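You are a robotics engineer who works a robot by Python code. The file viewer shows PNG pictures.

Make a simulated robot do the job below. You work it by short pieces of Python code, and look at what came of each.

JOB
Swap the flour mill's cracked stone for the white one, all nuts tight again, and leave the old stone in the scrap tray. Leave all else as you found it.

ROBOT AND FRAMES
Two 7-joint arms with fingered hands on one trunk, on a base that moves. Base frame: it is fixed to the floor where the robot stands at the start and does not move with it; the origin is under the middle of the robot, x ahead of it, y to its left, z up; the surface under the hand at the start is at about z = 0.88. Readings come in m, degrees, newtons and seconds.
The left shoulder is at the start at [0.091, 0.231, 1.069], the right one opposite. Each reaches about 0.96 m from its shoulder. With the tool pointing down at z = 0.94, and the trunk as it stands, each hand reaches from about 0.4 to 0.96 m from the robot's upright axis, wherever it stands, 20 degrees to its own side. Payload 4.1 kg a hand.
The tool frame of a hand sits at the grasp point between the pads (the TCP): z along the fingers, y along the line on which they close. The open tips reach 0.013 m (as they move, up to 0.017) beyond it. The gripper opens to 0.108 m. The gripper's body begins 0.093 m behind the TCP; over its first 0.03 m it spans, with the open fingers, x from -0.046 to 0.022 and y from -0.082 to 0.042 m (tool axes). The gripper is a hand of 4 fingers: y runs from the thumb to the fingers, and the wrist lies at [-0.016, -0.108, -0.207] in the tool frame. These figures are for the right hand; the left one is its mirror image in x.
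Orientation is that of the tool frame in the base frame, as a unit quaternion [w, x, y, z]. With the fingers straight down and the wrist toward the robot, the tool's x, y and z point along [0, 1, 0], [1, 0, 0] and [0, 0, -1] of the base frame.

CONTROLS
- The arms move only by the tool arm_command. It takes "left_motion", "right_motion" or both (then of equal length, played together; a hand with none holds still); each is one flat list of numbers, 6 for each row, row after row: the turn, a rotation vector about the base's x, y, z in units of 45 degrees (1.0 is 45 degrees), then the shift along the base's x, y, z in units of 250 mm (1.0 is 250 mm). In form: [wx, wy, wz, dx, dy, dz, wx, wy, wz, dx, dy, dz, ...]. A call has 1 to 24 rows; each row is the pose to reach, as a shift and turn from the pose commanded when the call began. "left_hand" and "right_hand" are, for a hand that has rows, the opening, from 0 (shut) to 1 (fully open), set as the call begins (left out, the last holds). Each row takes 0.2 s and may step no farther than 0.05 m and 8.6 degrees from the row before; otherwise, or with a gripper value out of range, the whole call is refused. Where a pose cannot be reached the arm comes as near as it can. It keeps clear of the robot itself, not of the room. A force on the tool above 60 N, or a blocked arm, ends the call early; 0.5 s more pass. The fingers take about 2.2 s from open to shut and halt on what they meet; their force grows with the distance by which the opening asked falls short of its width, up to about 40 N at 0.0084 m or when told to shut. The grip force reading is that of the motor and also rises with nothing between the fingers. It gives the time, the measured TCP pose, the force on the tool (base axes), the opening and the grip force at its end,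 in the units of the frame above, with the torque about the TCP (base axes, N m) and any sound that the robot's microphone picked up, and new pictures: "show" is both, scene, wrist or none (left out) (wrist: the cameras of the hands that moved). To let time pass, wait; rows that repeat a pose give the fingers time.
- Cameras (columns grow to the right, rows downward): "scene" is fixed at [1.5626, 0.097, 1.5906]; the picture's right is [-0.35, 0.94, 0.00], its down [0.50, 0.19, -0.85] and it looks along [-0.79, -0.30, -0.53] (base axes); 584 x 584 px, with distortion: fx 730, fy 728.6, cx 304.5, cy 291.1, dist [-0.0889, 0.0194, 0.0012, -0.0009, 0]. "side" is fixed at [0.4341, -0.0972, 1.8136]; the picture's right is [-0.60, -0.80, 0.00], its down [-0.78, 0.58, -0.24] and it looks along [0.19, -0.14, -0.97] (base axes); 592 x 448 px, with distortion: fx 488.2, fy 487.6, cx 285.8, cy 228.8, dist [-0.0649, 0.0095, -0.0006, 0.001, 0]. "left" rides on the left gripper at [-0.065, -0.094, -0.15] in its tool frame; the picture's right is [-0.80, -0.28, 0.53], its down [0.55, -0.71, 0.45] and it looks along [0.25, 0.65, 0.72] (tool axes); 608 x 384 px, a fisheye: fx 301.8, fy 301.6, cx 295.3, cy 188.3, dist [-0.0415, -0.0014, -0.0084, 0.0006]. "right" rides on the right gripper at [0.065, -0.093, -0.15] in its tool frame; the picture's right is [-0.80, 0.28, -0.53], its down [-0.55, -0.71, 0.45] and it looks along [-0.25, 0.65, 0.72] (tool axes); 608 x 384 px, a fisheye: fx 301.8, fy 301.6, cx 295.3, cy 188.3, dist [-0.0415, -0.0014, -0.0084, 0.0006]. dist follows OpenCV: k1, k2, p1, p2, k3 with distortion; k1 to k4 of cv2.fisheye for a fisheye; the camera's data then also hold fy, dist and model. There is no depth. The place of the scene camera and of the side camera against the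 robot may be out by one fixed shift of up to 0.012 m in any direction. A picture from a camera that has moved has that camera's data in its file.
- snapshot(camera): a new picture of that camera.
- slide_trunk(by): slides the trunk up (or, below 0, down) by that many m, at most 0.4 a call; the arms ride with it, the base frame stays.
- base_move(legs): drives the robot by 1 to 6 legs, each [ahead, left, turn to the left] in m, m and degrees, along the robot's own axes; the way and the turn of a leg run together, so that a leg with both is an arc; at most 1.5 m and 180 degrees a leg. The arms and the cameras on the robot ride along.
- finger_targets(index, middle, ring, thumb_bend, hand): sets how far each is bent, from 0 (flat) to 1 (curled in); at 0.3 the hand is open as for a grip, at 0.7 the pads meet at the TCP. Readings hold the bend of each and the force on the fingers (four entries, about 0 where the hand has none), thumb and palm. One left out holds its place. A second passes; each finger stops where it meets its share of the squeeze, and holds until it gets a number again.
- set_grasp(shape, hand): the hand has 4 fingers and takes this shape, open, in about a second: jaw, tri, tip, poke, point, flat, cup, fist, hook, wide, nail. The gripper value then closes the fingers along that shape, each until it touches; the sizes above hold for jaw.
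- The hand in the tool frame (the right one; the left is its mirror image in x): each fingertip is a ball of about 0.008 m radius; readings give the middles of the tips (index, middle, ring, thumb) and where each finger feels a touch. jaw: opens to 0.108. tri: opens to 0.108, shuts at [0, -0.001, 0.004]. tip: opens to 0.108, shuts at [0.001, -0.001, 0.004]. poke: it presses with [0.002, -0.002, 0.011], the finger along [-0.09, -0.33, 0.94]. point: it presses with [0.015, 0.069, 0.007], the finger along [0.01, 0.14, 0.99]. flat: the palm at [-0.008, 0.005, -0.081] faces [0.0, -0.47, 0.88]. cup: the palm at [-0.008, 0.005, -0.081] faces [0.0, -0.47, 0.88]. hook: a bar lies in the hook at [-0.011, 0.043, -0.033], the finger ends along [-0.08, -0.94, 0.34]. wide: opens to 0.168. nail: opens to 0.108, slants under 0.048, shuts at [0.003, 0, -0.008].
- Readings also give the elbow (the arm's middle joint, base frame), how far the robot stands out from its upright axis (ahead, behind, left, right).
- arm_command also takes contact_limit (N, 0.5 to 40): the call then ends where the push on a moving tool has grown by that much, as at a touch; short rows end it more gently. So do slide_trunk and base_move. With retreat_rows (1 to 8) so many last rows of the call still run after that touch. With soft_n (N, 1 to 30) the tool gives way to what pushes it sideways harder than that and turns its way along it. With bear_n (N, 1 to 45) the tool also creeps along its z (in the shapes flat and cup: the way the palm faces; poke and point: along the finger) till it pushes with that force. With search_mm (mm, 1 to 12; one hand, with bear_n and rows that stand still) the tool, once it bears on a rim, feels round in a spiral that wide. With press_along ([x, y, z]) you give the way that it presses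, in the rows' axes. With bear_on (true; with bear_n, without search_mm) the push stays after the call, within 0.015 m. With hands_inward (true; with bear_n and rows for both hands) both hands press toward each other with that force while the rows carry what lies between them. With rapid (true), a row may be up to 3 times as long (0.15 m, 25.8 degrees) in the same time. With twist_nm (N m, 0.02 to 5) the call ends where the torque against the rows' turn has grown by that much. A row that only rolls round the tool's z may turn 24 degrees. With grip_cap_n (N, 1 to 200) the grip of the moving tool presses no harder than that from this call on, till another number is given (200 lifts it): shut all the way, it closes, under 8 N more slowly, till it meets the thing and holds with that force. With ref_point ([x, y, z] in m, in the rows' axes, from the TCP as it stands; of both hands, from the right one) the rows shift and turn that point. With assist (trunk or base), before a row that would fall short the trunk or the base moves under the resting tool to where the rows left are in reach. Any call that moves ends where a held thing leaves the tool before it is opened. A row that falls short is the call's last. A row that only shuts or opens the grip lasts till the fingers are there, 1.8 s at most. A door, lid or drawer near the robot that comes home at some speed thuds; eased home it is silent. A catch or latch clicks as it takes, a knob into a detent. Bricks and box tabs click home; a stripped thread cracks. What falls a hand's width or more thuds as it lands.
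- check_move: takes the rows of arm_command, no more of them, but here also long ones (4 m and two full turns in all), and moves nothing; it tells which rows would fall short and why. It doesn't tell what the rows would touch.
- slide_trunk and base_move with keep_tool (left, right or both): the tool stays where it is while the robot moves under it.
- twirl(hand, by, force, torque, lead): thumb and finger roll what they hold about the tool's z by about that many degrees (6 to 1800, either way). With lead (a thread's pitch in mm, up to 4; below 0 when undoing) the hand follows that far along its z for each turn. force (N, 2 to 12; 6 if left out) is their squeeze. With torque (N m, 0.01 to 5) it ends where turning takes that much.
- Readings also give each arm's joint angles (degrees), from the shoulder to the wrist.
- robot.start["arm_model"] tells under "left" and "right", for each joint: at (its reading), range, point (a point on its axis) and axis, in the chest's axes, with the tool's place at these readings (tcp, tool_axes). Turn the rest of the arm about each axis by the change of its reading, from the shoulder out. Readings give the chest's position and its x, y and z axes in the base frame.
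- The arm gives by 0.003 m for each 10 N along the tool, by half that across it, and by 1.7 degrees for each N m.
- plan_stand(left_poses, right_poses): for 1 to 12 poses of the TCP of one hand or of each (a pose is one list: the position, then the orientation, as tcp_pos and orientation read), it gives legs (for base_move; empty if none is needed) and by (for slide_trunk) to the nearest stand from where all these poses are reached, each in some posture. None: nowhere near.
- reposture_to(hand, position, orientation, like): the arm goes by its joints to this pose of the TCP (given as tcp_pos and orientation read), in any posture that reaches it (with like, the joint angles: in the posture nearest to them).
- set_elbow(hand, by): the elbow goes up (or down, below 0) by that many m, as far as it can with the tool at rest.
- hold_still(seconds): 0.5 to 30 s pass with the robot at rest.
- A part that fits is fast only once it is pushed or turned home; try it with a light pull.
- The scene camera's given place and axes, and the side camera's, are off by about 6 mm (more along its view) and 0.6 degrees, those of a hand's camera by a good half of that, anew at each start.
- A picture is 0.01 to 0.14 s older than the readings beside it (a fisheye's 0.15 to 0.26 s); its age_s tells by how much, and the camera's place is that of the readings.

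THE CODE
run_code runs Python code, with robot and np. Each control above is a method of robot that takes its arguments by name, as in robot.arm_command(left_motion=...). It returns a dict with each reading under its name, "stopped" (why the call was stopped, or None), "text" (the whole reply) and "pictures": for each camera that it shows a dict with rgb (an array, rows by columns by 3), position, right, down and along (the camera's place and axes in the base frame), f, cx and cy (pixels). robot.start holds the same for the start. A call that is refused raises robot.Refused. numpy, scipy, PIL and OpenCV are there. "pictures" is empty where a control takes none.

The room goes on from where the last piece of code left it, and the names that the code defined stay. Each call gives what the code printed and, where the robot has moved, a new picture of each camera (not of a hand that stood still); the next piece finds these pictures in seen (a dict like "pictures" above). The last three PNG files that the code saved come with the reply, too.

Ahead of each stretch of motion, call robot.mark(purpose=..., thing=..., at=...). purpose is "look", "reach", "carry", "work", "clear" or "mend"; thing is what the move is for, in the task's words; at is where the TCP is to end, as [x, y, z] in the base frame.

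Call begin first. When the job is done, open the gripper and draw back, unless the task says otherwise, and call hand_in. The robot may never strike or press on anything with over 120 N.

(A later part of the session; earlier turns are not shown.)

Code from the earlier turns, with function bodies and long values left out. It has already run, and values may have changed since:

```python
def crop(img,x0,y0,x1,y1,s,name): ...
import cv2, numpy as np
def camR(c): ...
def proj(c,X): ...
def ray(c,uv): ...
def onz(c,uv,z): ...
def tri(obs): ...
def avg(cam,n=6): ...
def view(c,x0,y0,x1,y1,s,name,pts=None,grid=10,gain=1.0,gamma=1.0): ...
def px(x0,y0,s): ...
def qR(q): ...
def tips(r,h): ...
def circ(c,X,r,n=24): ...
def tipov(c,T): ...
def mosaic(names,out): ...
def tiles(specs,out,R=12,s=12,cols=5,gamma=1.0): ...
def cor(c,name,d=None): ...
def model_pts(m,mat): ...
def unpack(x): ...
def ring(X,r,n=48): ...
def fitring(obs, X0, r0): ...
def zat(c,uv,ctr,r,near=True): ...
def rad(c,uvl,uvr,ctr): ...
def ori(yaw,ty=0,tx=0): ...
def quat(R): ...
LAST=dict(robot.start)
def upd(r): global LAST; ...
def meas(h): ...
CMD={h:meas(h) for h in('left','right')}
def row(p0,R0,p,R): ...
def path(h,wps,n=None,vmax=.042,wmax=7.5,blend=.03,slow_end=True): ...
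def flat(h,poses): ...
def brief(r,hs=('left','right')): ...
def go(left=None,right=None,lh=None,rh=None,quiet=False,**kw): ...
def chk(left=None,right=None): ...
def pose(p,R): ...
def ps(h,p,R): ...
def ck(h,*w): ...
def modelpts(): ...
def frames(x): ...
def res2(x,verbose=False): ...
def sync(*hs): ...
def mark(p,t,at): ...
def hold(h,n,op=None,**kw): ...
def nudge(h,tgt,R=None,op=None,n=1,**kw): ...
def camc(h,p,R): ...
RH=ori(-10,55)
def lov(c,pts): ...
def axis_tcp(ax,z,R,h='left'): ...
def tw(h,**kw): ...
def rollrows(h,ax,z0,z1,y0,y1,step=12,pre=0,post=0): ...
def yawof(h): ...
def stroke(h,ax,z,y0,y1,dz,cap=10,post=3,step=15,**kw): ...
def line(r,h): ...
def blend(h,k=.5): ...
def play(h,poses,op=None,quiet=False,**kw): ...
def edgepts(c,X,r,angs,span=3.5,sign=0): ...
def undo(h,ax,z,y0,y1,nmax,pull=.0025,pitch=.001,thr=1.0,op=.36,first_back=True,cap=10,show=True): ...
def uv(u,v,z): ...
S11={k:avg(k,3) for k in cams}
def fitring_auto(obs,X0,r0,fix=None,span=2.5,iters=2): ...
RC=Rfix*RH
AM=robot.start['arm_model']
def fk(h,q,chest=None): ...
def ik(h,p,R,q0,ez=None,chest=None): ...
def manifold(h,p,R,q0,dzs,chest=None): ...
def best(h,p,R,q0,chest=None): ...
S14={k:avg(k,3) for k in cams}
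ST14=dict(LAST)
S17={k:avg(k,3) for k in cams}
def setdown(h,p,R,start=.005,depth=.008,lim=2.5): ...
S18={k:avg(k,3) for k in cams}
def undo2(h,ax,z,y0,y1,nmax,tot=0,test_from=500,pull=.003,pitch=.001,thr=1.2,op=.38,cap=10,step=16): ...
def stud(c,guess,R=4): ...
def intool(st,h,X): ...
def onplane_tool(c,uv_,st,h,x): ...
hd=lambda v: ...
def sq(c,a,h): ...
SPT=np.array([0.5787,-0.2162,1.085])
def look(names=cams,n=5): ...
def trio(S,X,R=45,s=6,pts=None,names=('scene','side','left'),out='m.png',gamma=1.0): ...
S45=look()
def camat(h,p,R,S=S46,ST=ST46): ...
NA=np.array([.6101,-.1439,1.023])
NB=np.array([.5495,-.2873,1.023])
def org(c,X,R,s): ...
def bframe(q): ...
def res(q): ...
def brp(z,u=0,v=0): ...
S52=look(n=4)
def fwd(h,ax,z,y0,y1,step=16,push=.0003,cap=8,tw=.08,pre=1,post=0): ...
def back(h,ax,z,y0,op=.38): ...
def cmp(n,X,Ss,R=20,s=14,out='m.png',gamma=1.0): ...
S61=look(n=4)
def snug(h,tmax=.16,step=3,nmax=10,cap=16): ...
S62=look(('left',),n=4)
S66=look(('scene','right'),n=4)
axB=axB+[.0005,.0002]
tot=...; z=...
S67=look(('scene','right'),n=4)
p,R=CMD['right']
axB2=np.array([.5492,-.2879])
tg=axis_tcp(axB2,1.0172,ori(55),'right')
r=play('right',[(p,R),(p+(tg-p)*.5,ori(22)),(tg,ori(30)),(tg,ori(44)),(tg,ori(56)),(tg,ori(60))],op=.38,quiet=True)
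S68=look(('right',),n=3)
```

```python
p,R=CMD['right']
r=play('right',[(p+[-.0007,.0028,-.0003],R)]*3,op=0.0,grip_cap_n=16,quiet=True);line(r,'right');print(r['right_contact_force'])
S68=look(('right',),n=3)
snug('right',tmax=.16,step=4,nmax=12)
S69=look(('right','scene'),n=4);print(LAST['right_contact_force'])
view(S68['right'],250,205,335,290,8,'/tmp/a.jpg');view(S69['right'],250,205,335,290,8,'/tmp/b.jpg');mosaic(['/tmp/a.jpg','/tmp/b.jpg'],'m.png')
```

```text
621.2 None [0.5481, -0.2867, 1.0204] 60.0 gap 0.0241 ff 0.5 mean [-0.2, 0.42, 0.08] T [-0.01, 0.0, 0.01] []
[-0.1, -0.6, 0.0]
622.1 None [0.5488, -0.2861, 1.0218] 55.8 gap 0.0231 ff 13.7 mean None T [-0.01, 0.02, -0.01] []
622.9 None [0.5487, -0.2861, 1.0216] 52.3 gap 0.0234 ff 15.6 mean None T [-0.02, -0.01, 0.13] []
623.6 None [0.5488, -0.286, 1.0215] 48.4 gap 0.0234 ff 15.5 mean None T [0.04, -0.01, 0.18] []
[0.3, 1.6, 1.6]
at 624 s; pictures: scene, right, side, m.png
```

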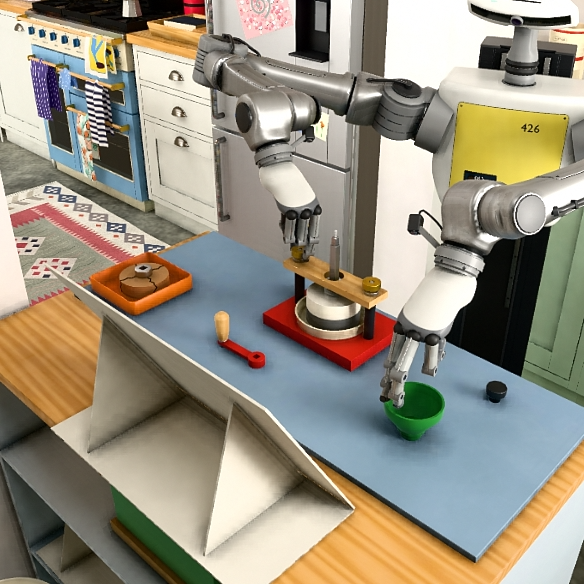

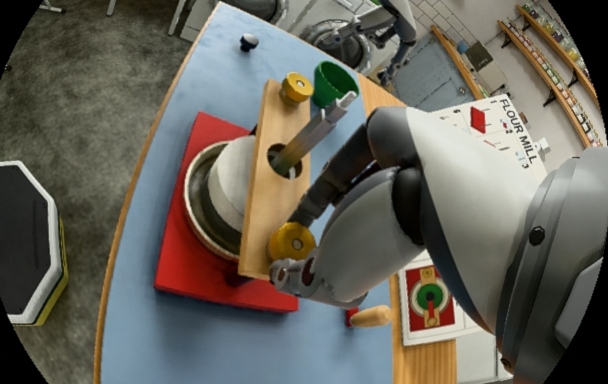

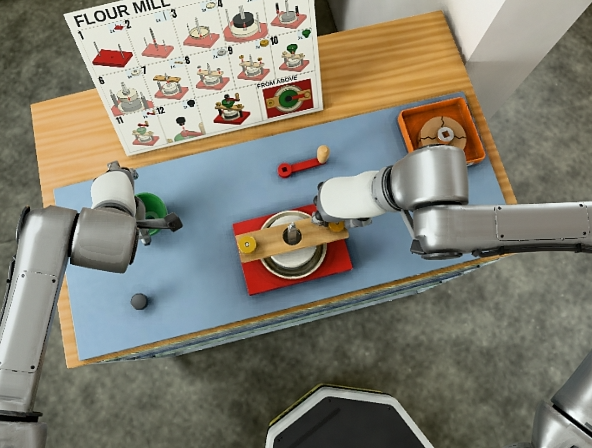

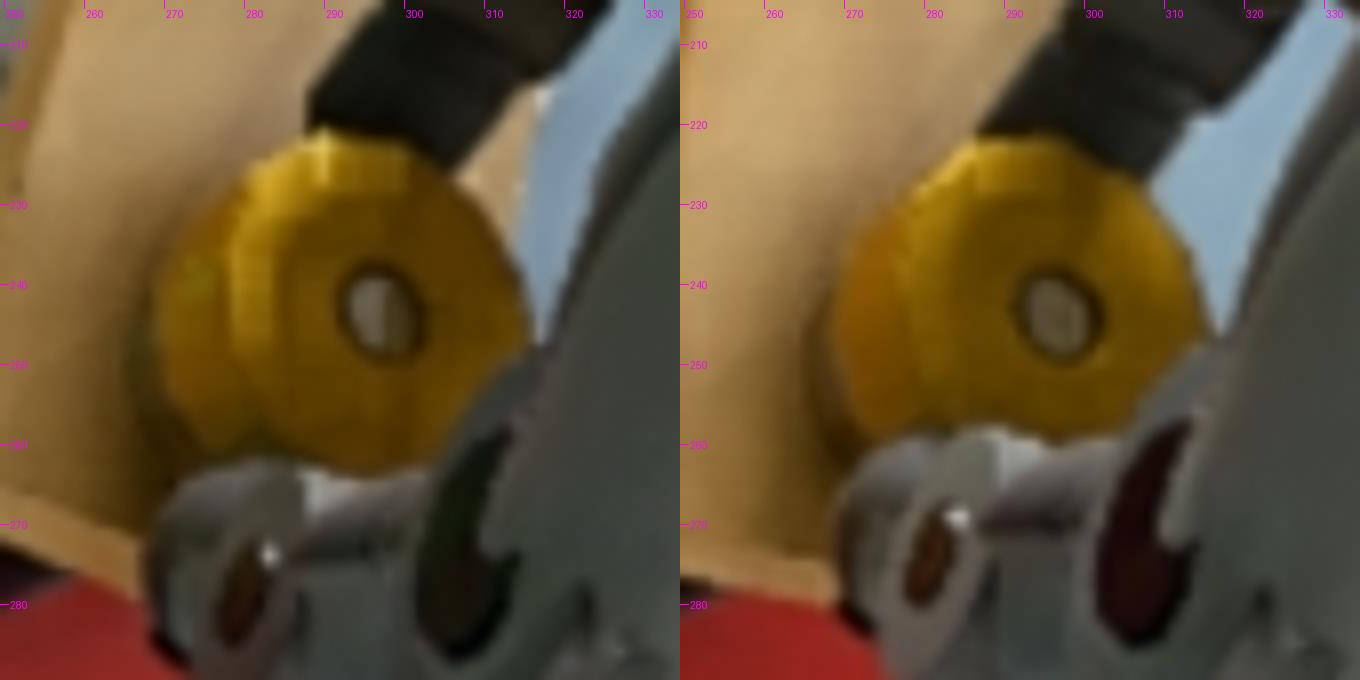

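```python
CP=np.array([.6870,-.3759,.9401]);print(RC.as_matrix().round(3),RH.as_matrix().round(3))
for k in (11,12,13,14,15,16):
    if f'ST{k}' in globals():s=globals()[f'ST{k}'];print(k,s['right_tcp_pos'],s['right_joint angles'],s['chest position'],s['right_finger_gap'])
p,R=CMD['right'];zc=RC.apply([0,0,1])
W=[(p+[0,0,.035],R),(np.array([.60,-.39,1.06]),ori(25,22)),(CP-zc*.06+[0,0,.03],RC),(CP,RC),(CP+[0,0,.12],RC),(np.array([.55,-.292,1.135]),RC),(np.array([.55,-.292,1.10]),RC)]
print(robot.check_move(right_motion=flat('right',W))['text'])
```

```text
[[ 0.103  0.985  0.14 ]
 [ 0.643 -0.174  0.746]
 [ 0.759  0.013 -0.651]] [[ 0.1    0.985  0.142]
 [ 0.565 -0.174  0.807]
 [ 0.819 -0.    -0.574]]
11 [0.5475, -0.2959, 1.099] [-5.6, 113.5, -1.2, 133.7, 78.0, -6.9, 93.4] [0.0042, -0.0011, 1.1434] 0.0177
12 [0.5481, -0.2972, 1.1412] [-2.1, 133.9, -12.8, 132.3, 77.1, 13.3, 103.4] [0.0045, -0.0009, 1.1436] 0.0168
13 [0.6875, -0.3752, 0.9581] [-65.9, 145.8, 22.2, 97.3, 83.8, 30.1, 91.1] [0.0063, -0.0034, 1.143] 0.017
14 [0.6868, -0.3764, 0.9401] [-65.7, 146.2, 21.7, 97.2, 84.0, 30.4, 91.1] [0.0043, -0.0025, 1.1252] 0.017
15 [0.6076, -0.4104, 1.1014] [-29.1, 136.3, -2.6, 96.1, 27.4, 38.1, 135.3] [0.0045, -0.0029, 1.1258] 0.0461
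every row is in reach
right fingertips at the last pose, as now bent (base frame): [[0.569, -0.294, 1.098], [0.539, -0.347, 1.135], [0.534, -0.364, 1.126], [0.531, -0.289, 1.098]]
at 624 s; pictures: scene, side
```

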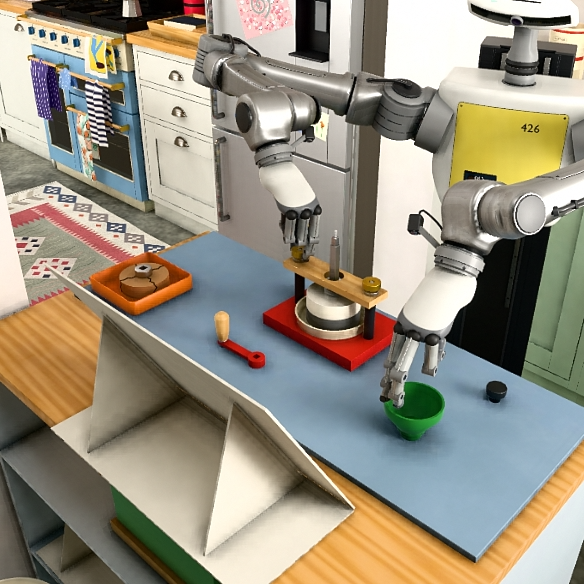

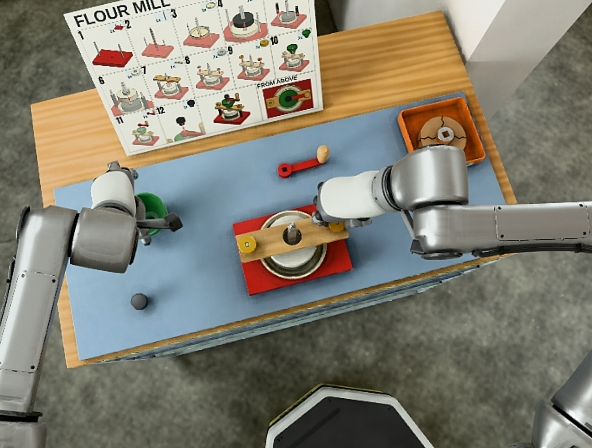

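```python
print(AM['right']['range']);q0=np.array(LAST['right_joint angles']);print(q0)
np.set_printoptions(suppress=True,linewidth=200)
for yaw,ty in ((-10,49.4),(0,49.4),(10,49.4),(20,49.4),(-10,40),(5,40),(20,40),(30,45)):
    R_=ori(yaw,ty);o=[]
    for P in (CP,np.array([.55,-.292,1.135]),np.array([.55,-.292,1.10])):
        q,e,m,el=best('right',P,R_,q0);o.append((q.round().astype(int).tolist(),float(e),m))
    print(yaw,ty,o)
```

```text
[[-66.0, 170.0], [-23.0, 147.0], [-147.0, 147.0], [2.0, 144.0], [-164.0, 164.0], [-115.0, 115.0], [-172.0, 172.0]]
[ 77.7  93.2 -66.8 129.4 100.5 -50.    7.2]
-10 49.4 [([48, 85, -55, 103, 103, -22, 47], 0.0, 41), ([32, 108, -21, 133, 95, -29, 81], 0.0, 11), ([22, 106, -16, 134, 86, -26, 85], 0.0, 10)]
0 49.4 [([42, 78, -40, 93, 118, -38, 24], 0.0, 46), ([42, 104, -26, 126, 117, -35, 56], 0.0, 18), ([42, 104, -32, 128, 114, -30, 55], 0.0, 16)]
10 49.4 [([42, 71, -32, 83, 121, -54, 11], 0.0, 43), ([42, 97, -22, 118, 128, -46, 40], 0.0, 26), ([40, 97, -25, 120, 127, -41, 37], 0.0, 24)]
20 49.4 [([45, 63, -24, 73, 119, -71, 3], 0.0, 44), ([50, 93, -27, 111, 136, -55, 27], 0.0, 28), ([44, 92, -26, 112, 134, -52, 25], 0.0, 30)]
-10 40 [([58, 87, -67, 106, 87, -23, 60], 0.0, 38), ([40, 102, -21, 133, 91, -45, 82], 0.0, 11), ([36, 102, -24, 135, 84, -40, 84], 0.0, 9)]
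5 40 [([52, 80, -51, 93, 116, -40, 21], 0.0, 48), ([52, 100, -31, 125, 113, -46, 52], 0.0, 19), ([44, 99, -29, 127, 109, -42, 53], 0.0, 17)]
20 40 [([51, 71, -40, 79, 121, -61, 1], 0.0, 43), ([56, 94, -31, 114, 127, -57, 30], 0.0, 30), ([55, 95, -36, 116, 127, -52, 27], 0.0, 28)]
30 45 [([56, 64, -38, 64, 127, -77, -10], 0.0, 37), ([59, 89, -35, 105, 138, -65, 17], 0.0, 26), ([53, 88, -32, 107, 137, -62, 16], 0.0, 27)]
at 624 s; pictures: none, as the robot has not moved
```

```python
S70=look(n=6);ST70=dict(LAST)
Xc=np.array([.70,-.34,.92])
SC={'scene':S70['scene'],'side':S70['side'],'left':S52['left'],'right':S45['right']}
trio(SC,Xc,R=48,s=7,names=('scene','side'),out='a.png')
SC2={'left':S52['left'],'right':S70['right']}
trio(SC2,Xc,R=56,s=7,names=('left','right'),out='b.png')
view(S14['right'],190,170,350,300,5,'/tmp/a.jpg');view(S11['right'],190,170,350,300,5,'/tmp/b.jpg');mosaic(['/tmp/a.jpg','/tmp/b.jpg'],'c.png')
```

```text
at 624 s; pictures: a.png, b.png, c.png
```

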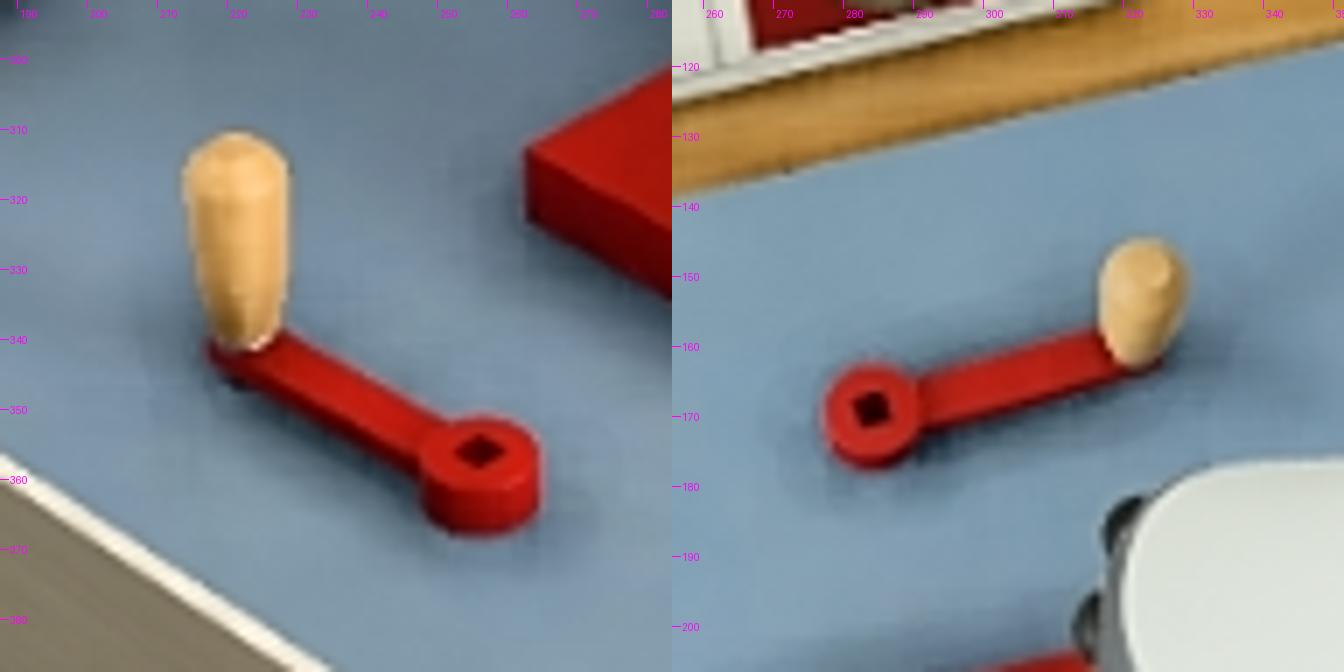

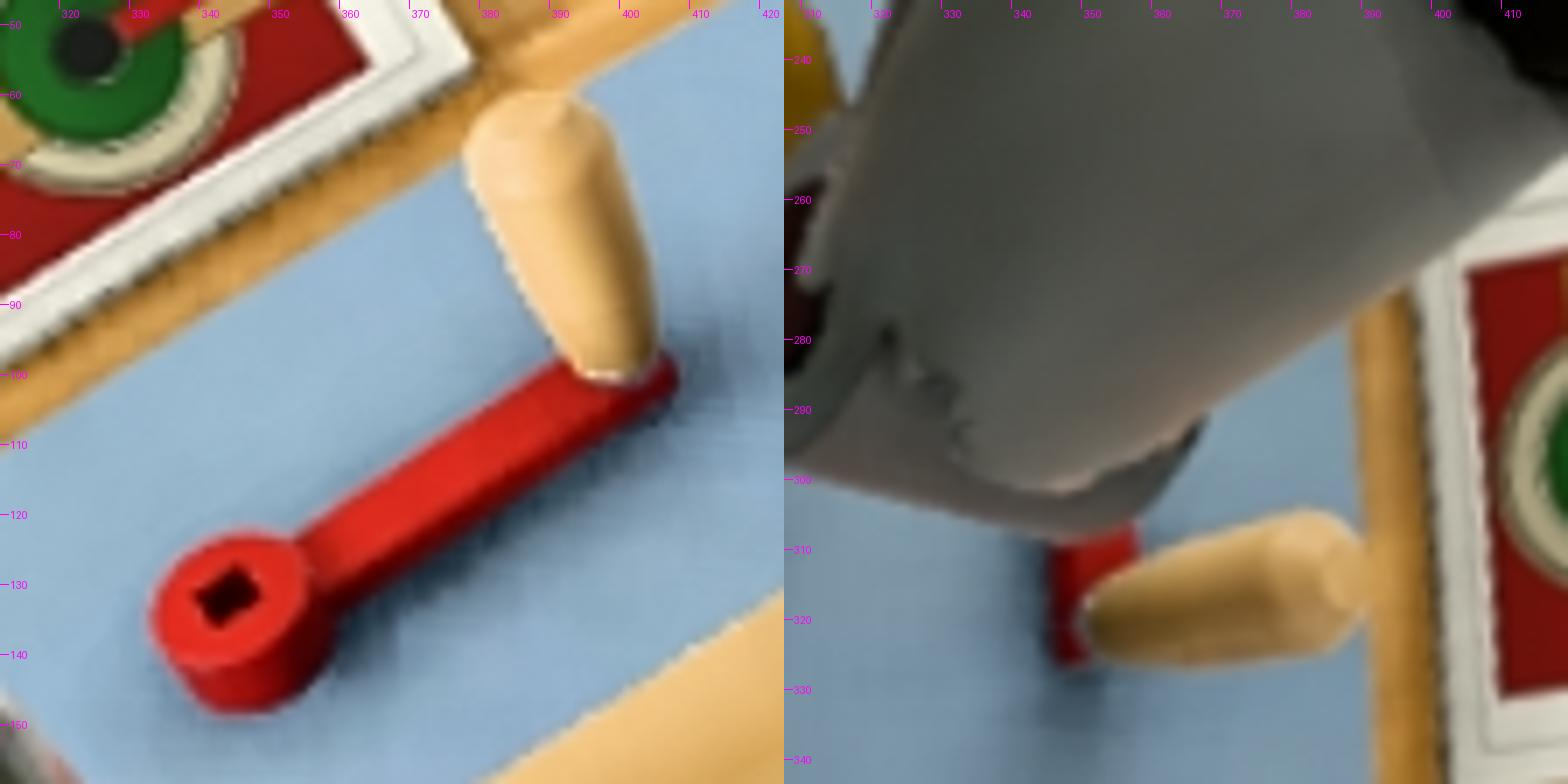

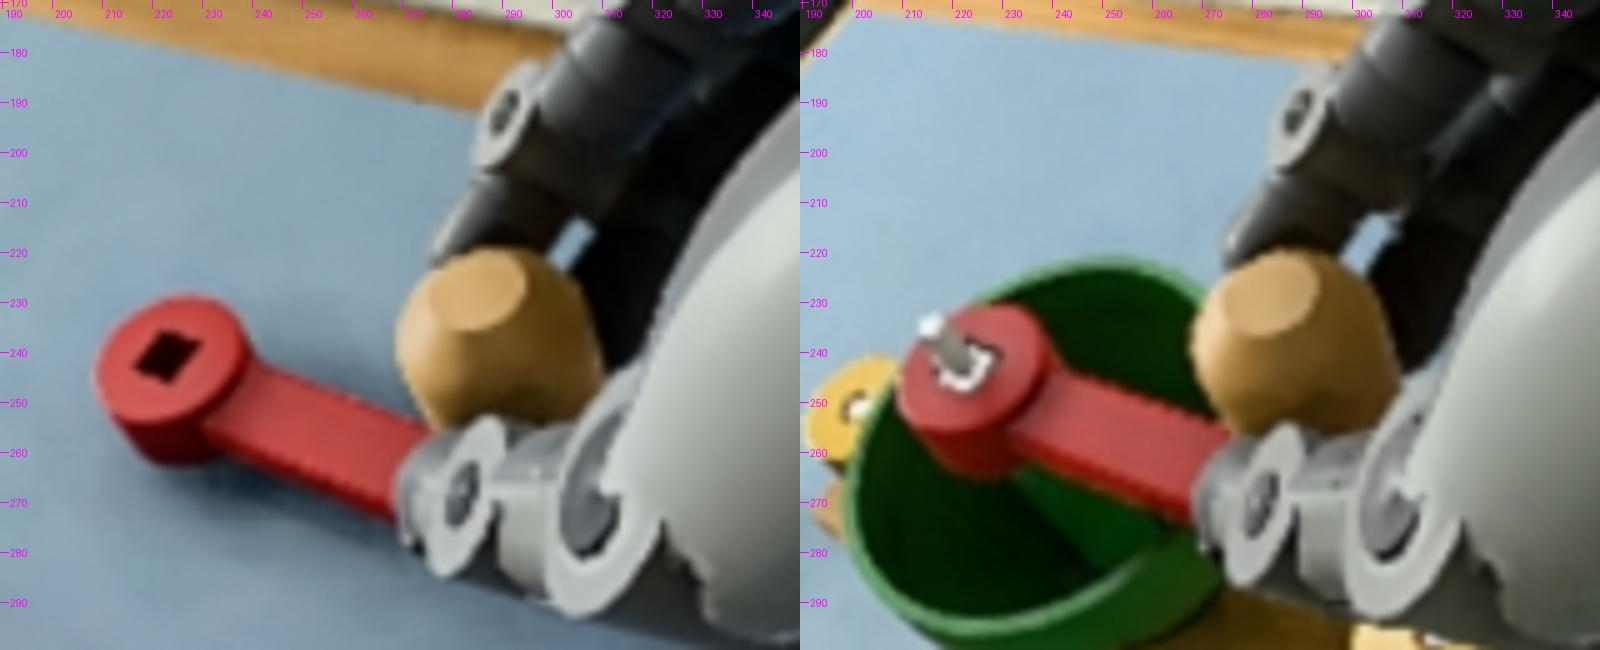

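```python
hub,e=tri([(S70['scene'],(256.0,356.0)),(S70['side'],(284.0,169.0)),(S52['left'],(343.7,131.3))]);print('hub',hub,e)
ht,e=tri([(S70['scene'],(221.3,312.3)),(S70['side'],(324.3,147.8)),(S52['left'],(387.5,61.8)),(S70['right'],(387.5,314.3))]);print('handle top',ht,e)
hb,e=tri([(S70['scene'],(222.5,339.3)),(S52['left'],(399,97.5)),(S70['right'],(354,319.5))]);print('handle base',hb,e)
print(hd(hub-hb),np.linalg.norm((hub-hb)[:2]),(ht-hb)/np.linalg.norm(ht-hb))
Q=np.array([onz(S52['left'],c,hub[2]) for c in [(339.0,131.5),(345.6,127.2),(349.0,131.5),(342.4,136.2)]]);print([round(hd(Q[i]-Q[i-1]),1) for i in range(4)],[round(np.linalg.norm(Q[i]-Q[i-1]),4) for i in range(4)])
trio({'scene':S70['scene'],'side':S70['side'],'right':S70['right'],'left':S62['left']},SPT-[0,0,.015],R=26,s=9,names=('scene','side','right','left'),pts=[SPT],out='a.png')
trio({'right':S67['right'],'left':S61['left']},SPT-[0,0,.015],R=30,s=12,names=('right','left'),pts=[SPT],out='b.png')
```

```text
hub [ 0.7127 -0.3     0.9083] [array([-0.2, -0.1]), array([ 0.3, -0.2]), array([-0.5,  0.8])]
handle top [ 0.6835 -0.3741  0.9568] [array([-1.1, -0.1]), array([0.3, 1.1]), array([-0.3,  1.2]), array([ 1.6, -0.5])]
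handle base [ 0.6839 -0.3726  0.9034] [array([0.2, 0.1]), array([0.6, 0.9]), array([1.2, 0.2])]
68.37759739919063 0.07814222274270304 [-0.009  -0.0288  0.9995]
[np.float64(-21.8), np.float64(-112.7), np.float64(158.9), np.float64(70.6)] [np.float64(0.0093), np.float64(0.009), np.float64(0.0087), np.float64(0.0092)]
at 624 s; pictures: a.png, b.png
```

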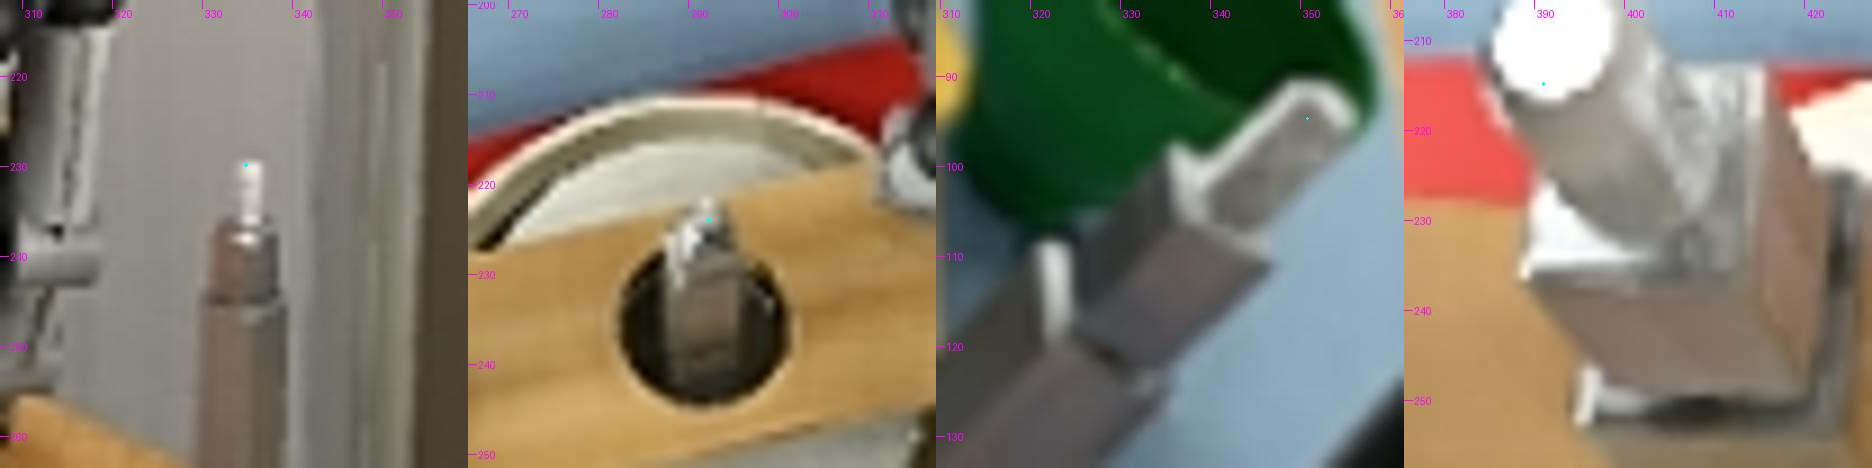

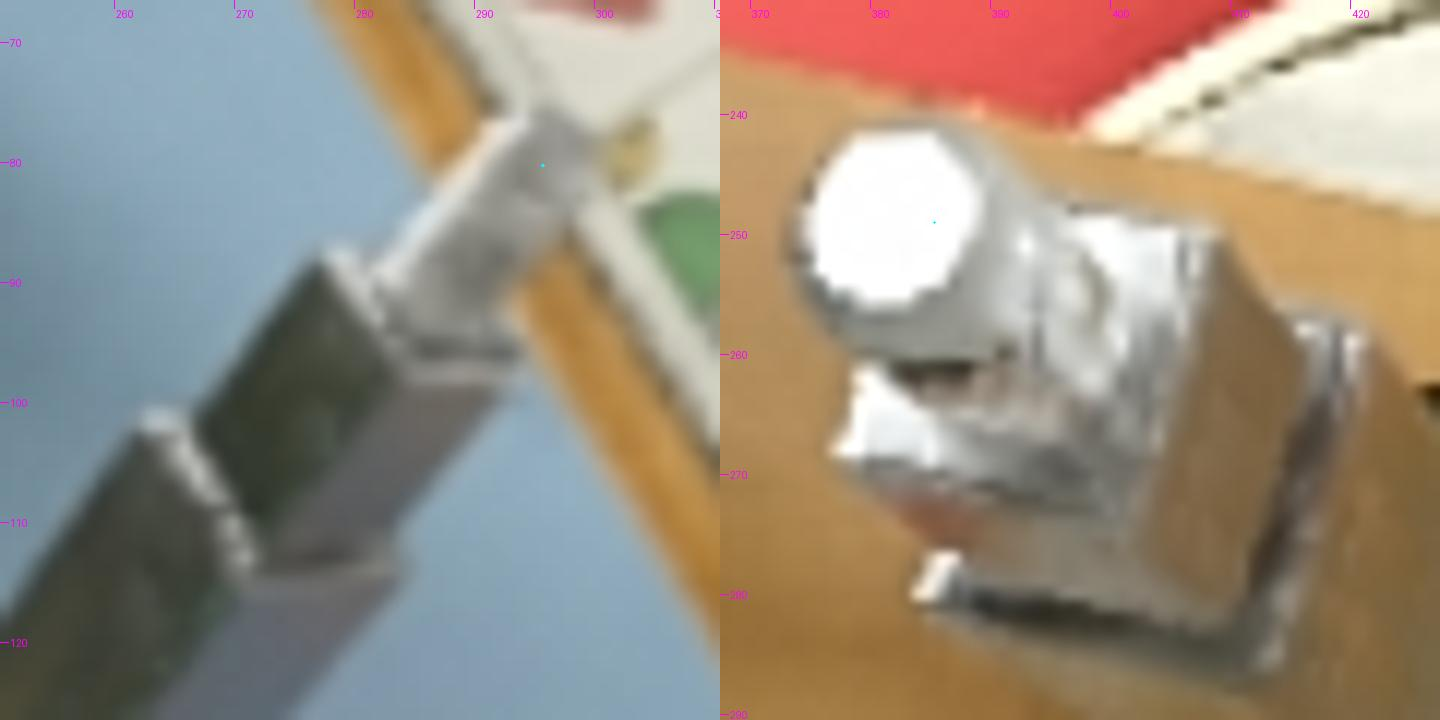

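```python
Q=np.array([onz(S61['left'],c,1.074) for c in [(376.8,268.3),(401.5,274.5),(409.2,250.0)]]);print(Q,[round(hd(Q[i+1]-Q[i]),1) for i in range(2)],[round(np.linalg.norm(Q[i+1]-Q[i]),4) for i in range(2)])
print(ST14['right_fingertips'])
RG=ori(0,52);HX=np.array([.6840,-.3735,.9405])
CG=HX-RG.apply([.0015,-.002,.0017]);print(CG)
p,R=CMD['right'];zc=RG.apply([0,0,1]);pre=CG-zc*.045+[0,0,.005]
W=[(p+[.015,-.035,.05],ori(42,6)),(np.array([.63,-.40,1.05]),ori(18,30)),(pre+[0,-.005,.02],ori(3,49)),(pre,RG,.015)]
print(ck('right',(p+[0,0,.03],R),*[w[:2] for w in W],(CG,RG)))
mark('clear','thumb nut B',p+[0,0,.03])
play('right',[(p,R)]*2+[(p+[0,0,z],R) for z in (.005,.016,.03)],op=.5,grip_cap_n=9,quiet=True)
mark('reach','crank',pre)
go(right=W,vmax=.035)
r=upd(robot.set_grasp(shape='tri',hand='right'));print(r['right_joint angles'])
S71=look(n=4);ST71=dict(LAST)
print(fitring_auto([(S71['left'],np.arange(-160,20,6)),(S45['side'],np.arange(0,360,8))],[.789,-.031,.954],.0417))
print(LAST['left_tcp_pos'],CMD['left'][0])
view(S71['left'],260,200,400,340,6,'a.png')
cmp('scene',NB,[S18,S71],out='b.png');cmp('scene',NA,[S18,S71],out='c.png')
```

```text
[[ 0.5766 -0.21    1.074 ]
 [ 0.5733 -0.218   1.074 ]
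 [ 0.5807 -0.221   1.074 ]] [np.float64(-112.2), np.float64(-22.2)] [np.float64(0.0086), np.float64(0.008)]
[[0.0092, 0.0149, 0.0044], [-0.0108, 0.0136, 0.0034], [-0.0272, -0.0049, -0.071], [0.0011, -0.0169, 0.0027]]
[ 0.686  -0.3758  0.9404]
every row is in reach
t=629.1 stopped=None
 right: p=[0.6878, -0.4122, 0.9727] yaw=0.3 z=[-0.006  0.786 -0.618] F=[0.7, 0.0, 0.8] T=[-0.02, -0.02, -0.01] gap=0.0547 gf=0.1 ff=[0.0, 0.1, 0.0, 0.0, 0.1, 0.0]
[61.3, 85.3, -64.2, 84.8, 145.3, -39.2, 5.1]
(array([ 0.7837, -0.0311,  0.9606,  0.0401]), np.float64(0.31), 75)
[0.7855, -0.033, 0.9984] [ 0.788  -0.0315  0.9979]
at 630 s; pictures: scene, right, side, a.png, b.png, c.png
```

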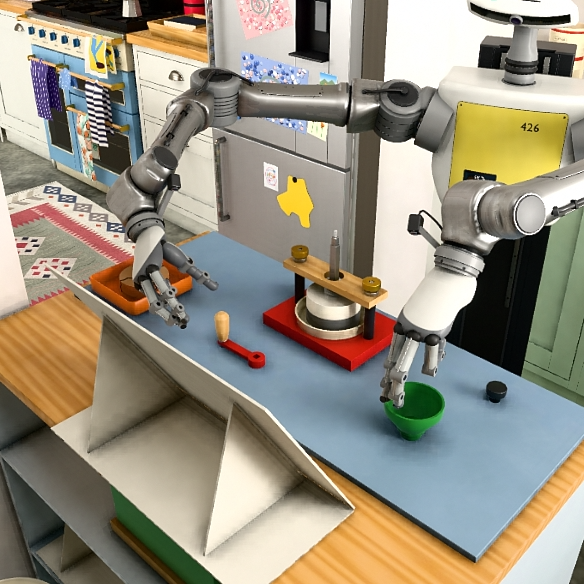

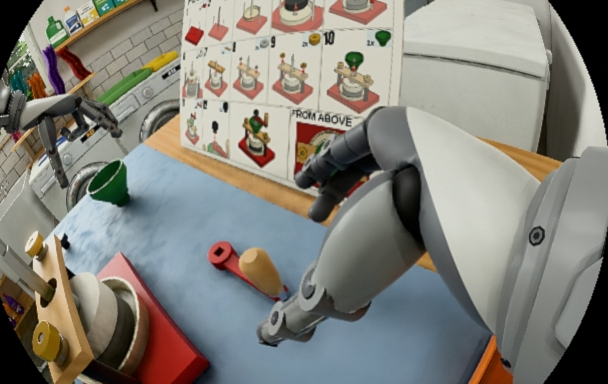

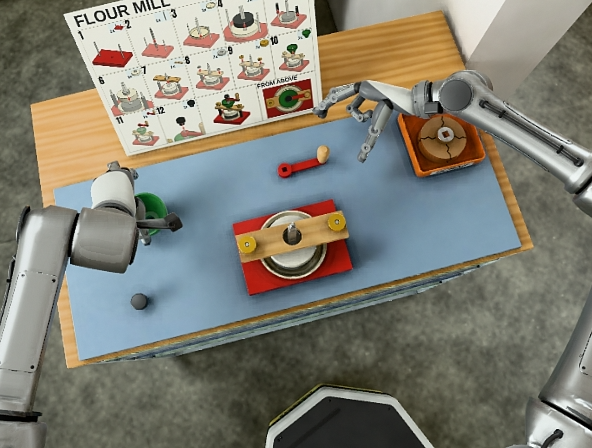

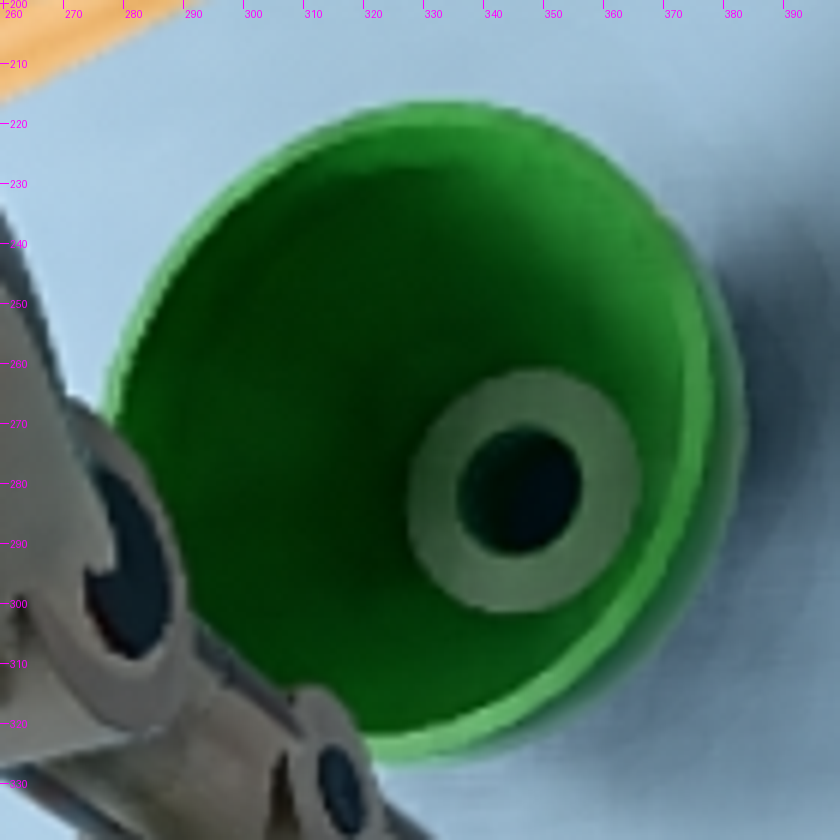

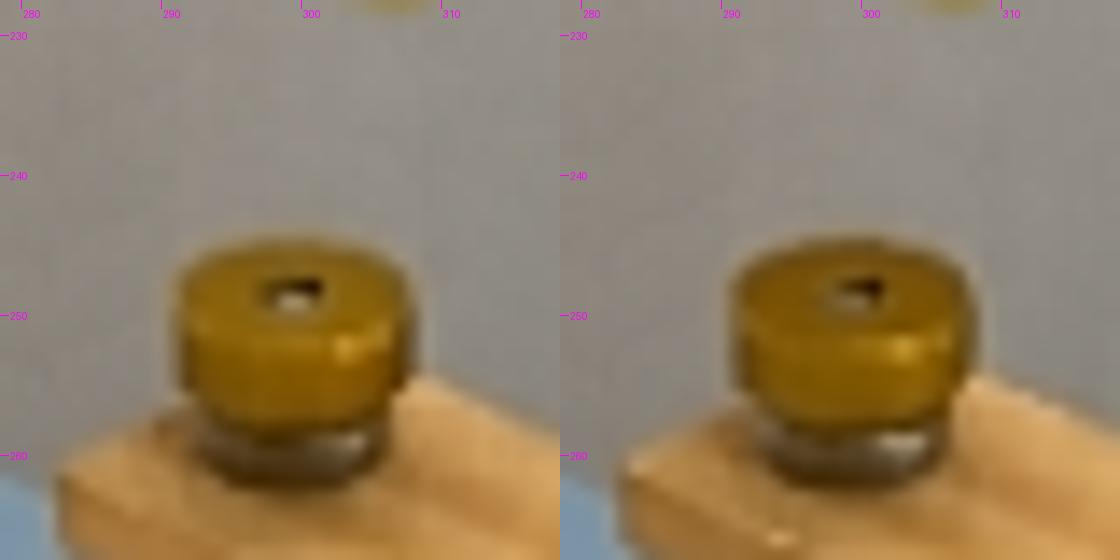

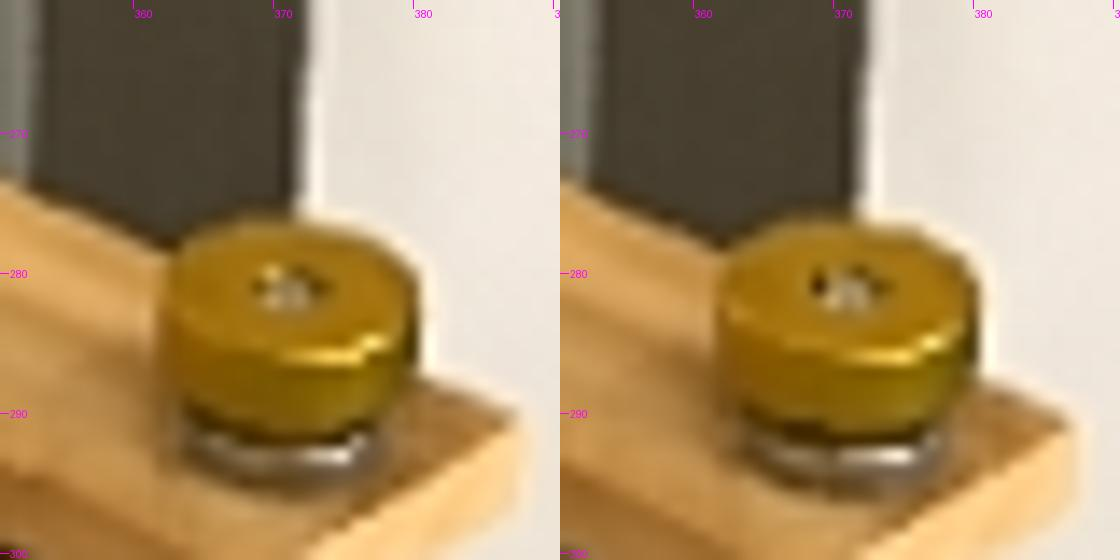

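```python
f1=fitring_auto([(S71['left'],np.r_[np.arange(-50,60,6),np.arange(170,200,6)])],[.788,-.031,.954],.0417,fix={2:.954,3:.0417});print(f1)
f2=fitring_auto([(S45['side'],np.arange(-90,90,6))],[.788,-.031,.954],.0417,fix={2:.954,3:.0417});print(f2)
f3=fitring_auto([(S45['scene'],np.arange(100,280,6))],[.788,-.031,.954],.0417,fix={2:.954,3:.0417});print(f3)
view(S71['left'],260,200,400,340,6,'a.png',pts=proj(S71['left'],ring(f1[0][:3],.0417)))
for k in(16,17,18):
    s=globals().get(f'ST{k}')
    if s:print(k,s['left_tcp_pos'],s['left_fingertips'])
view(S17['left'],220,170,400,340,4,'/tmp/a.jpg');view(S18['left'],220,170,400,340,4,'/tmp/b.jpg');mosaic(['/tmp/a.jpg','/tmp/b.jpg'],'b.png')
```

```text
(array([ 0.7873, -0.0295,  0.954 ,  0.0417]), np.float64(0.27), 24)
(array([ 0.7849, -0.0298,  0.954 ,  0.0417]), np.float64(0.33), 30)
(array([ 0.7869, -0.0291,  0.954 ,  0.0417]), np.float64(0.14), 30)
17 [0.5766, -0.2181, 1.0731] [[-0.0091, 0.0448, 0.0041], [0.0087, 0.046, 0.0044], [0.0276, -0.0037, -0.0712], [0.0052, -0.0473, 0.0033]]
18 [0.7878, -0.0313, 0.9529] [[-0.0104, 0.0458, 0.0052], [0.0087, 0.046, 0.0044], [0.0276, -0.0037, -0.0712], [0.0052, -0.0473, 0.0033]]
at 630 s; pictures: a.png, b.png
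```

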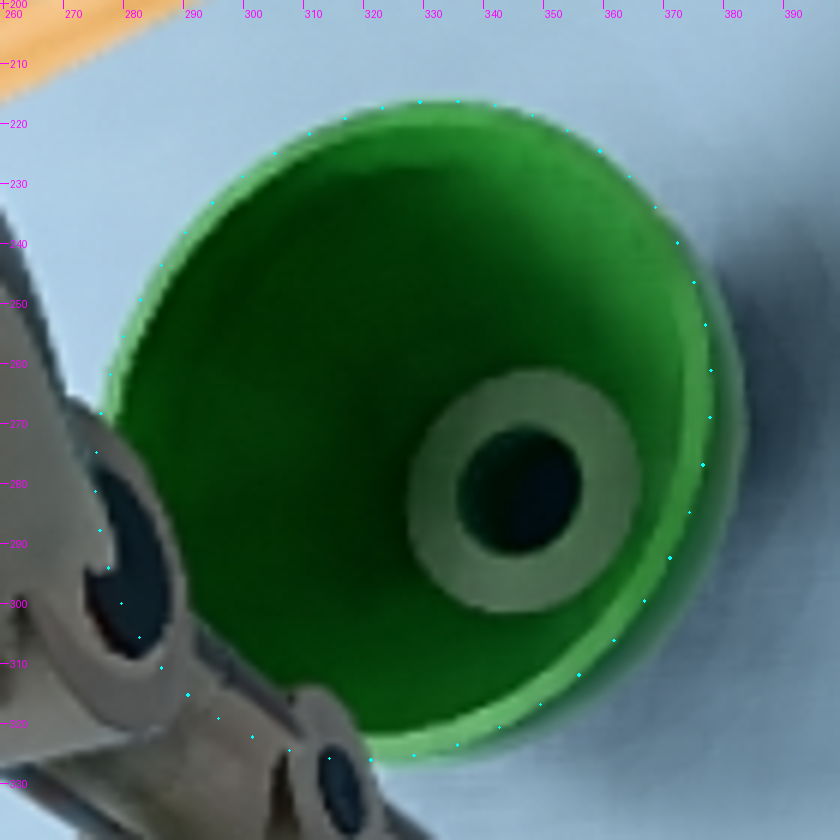

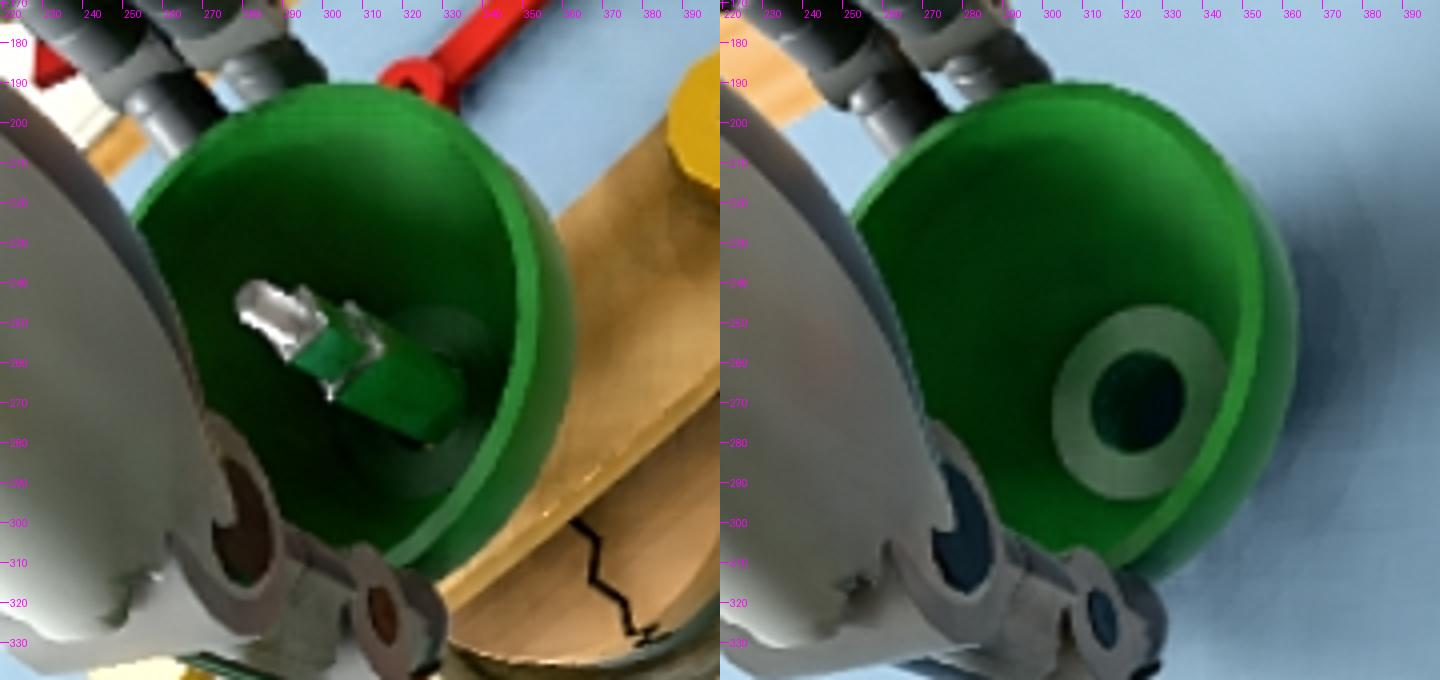

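```python
p,R=CMD['left'];tg=p+[0,.0003,-.0455]
mark('reach','hopper',tg)
r=play('left',[(p+(tg-p)*k,R) for k in (.12,.35,.6,.82,.95,1)],quiet=True)
S72=look(('left',),n=3)
view(S72['left'],220,170,400,340,4,'/tmp/a.jpg');mosaic(['/tmp/a.jpg','/tmp/b.jpg'],'b.png');brief(r,['left'])
```

```text
t=632.2 stopped=None
 left: p=[0.784, -0.0328, 0.9538] yaw=-15.1 z=[ 0.  0. -1.] F=[-0.7, -1.0, -0.7] T=[0.0, 0.0, 0.03] gap=0.104 gf=0.0 ff=[0.1, 0.1, 0.0, 0.1, 0.0, 0.0]
at 632 s; pictures: scene, right, left, side, b.png
```

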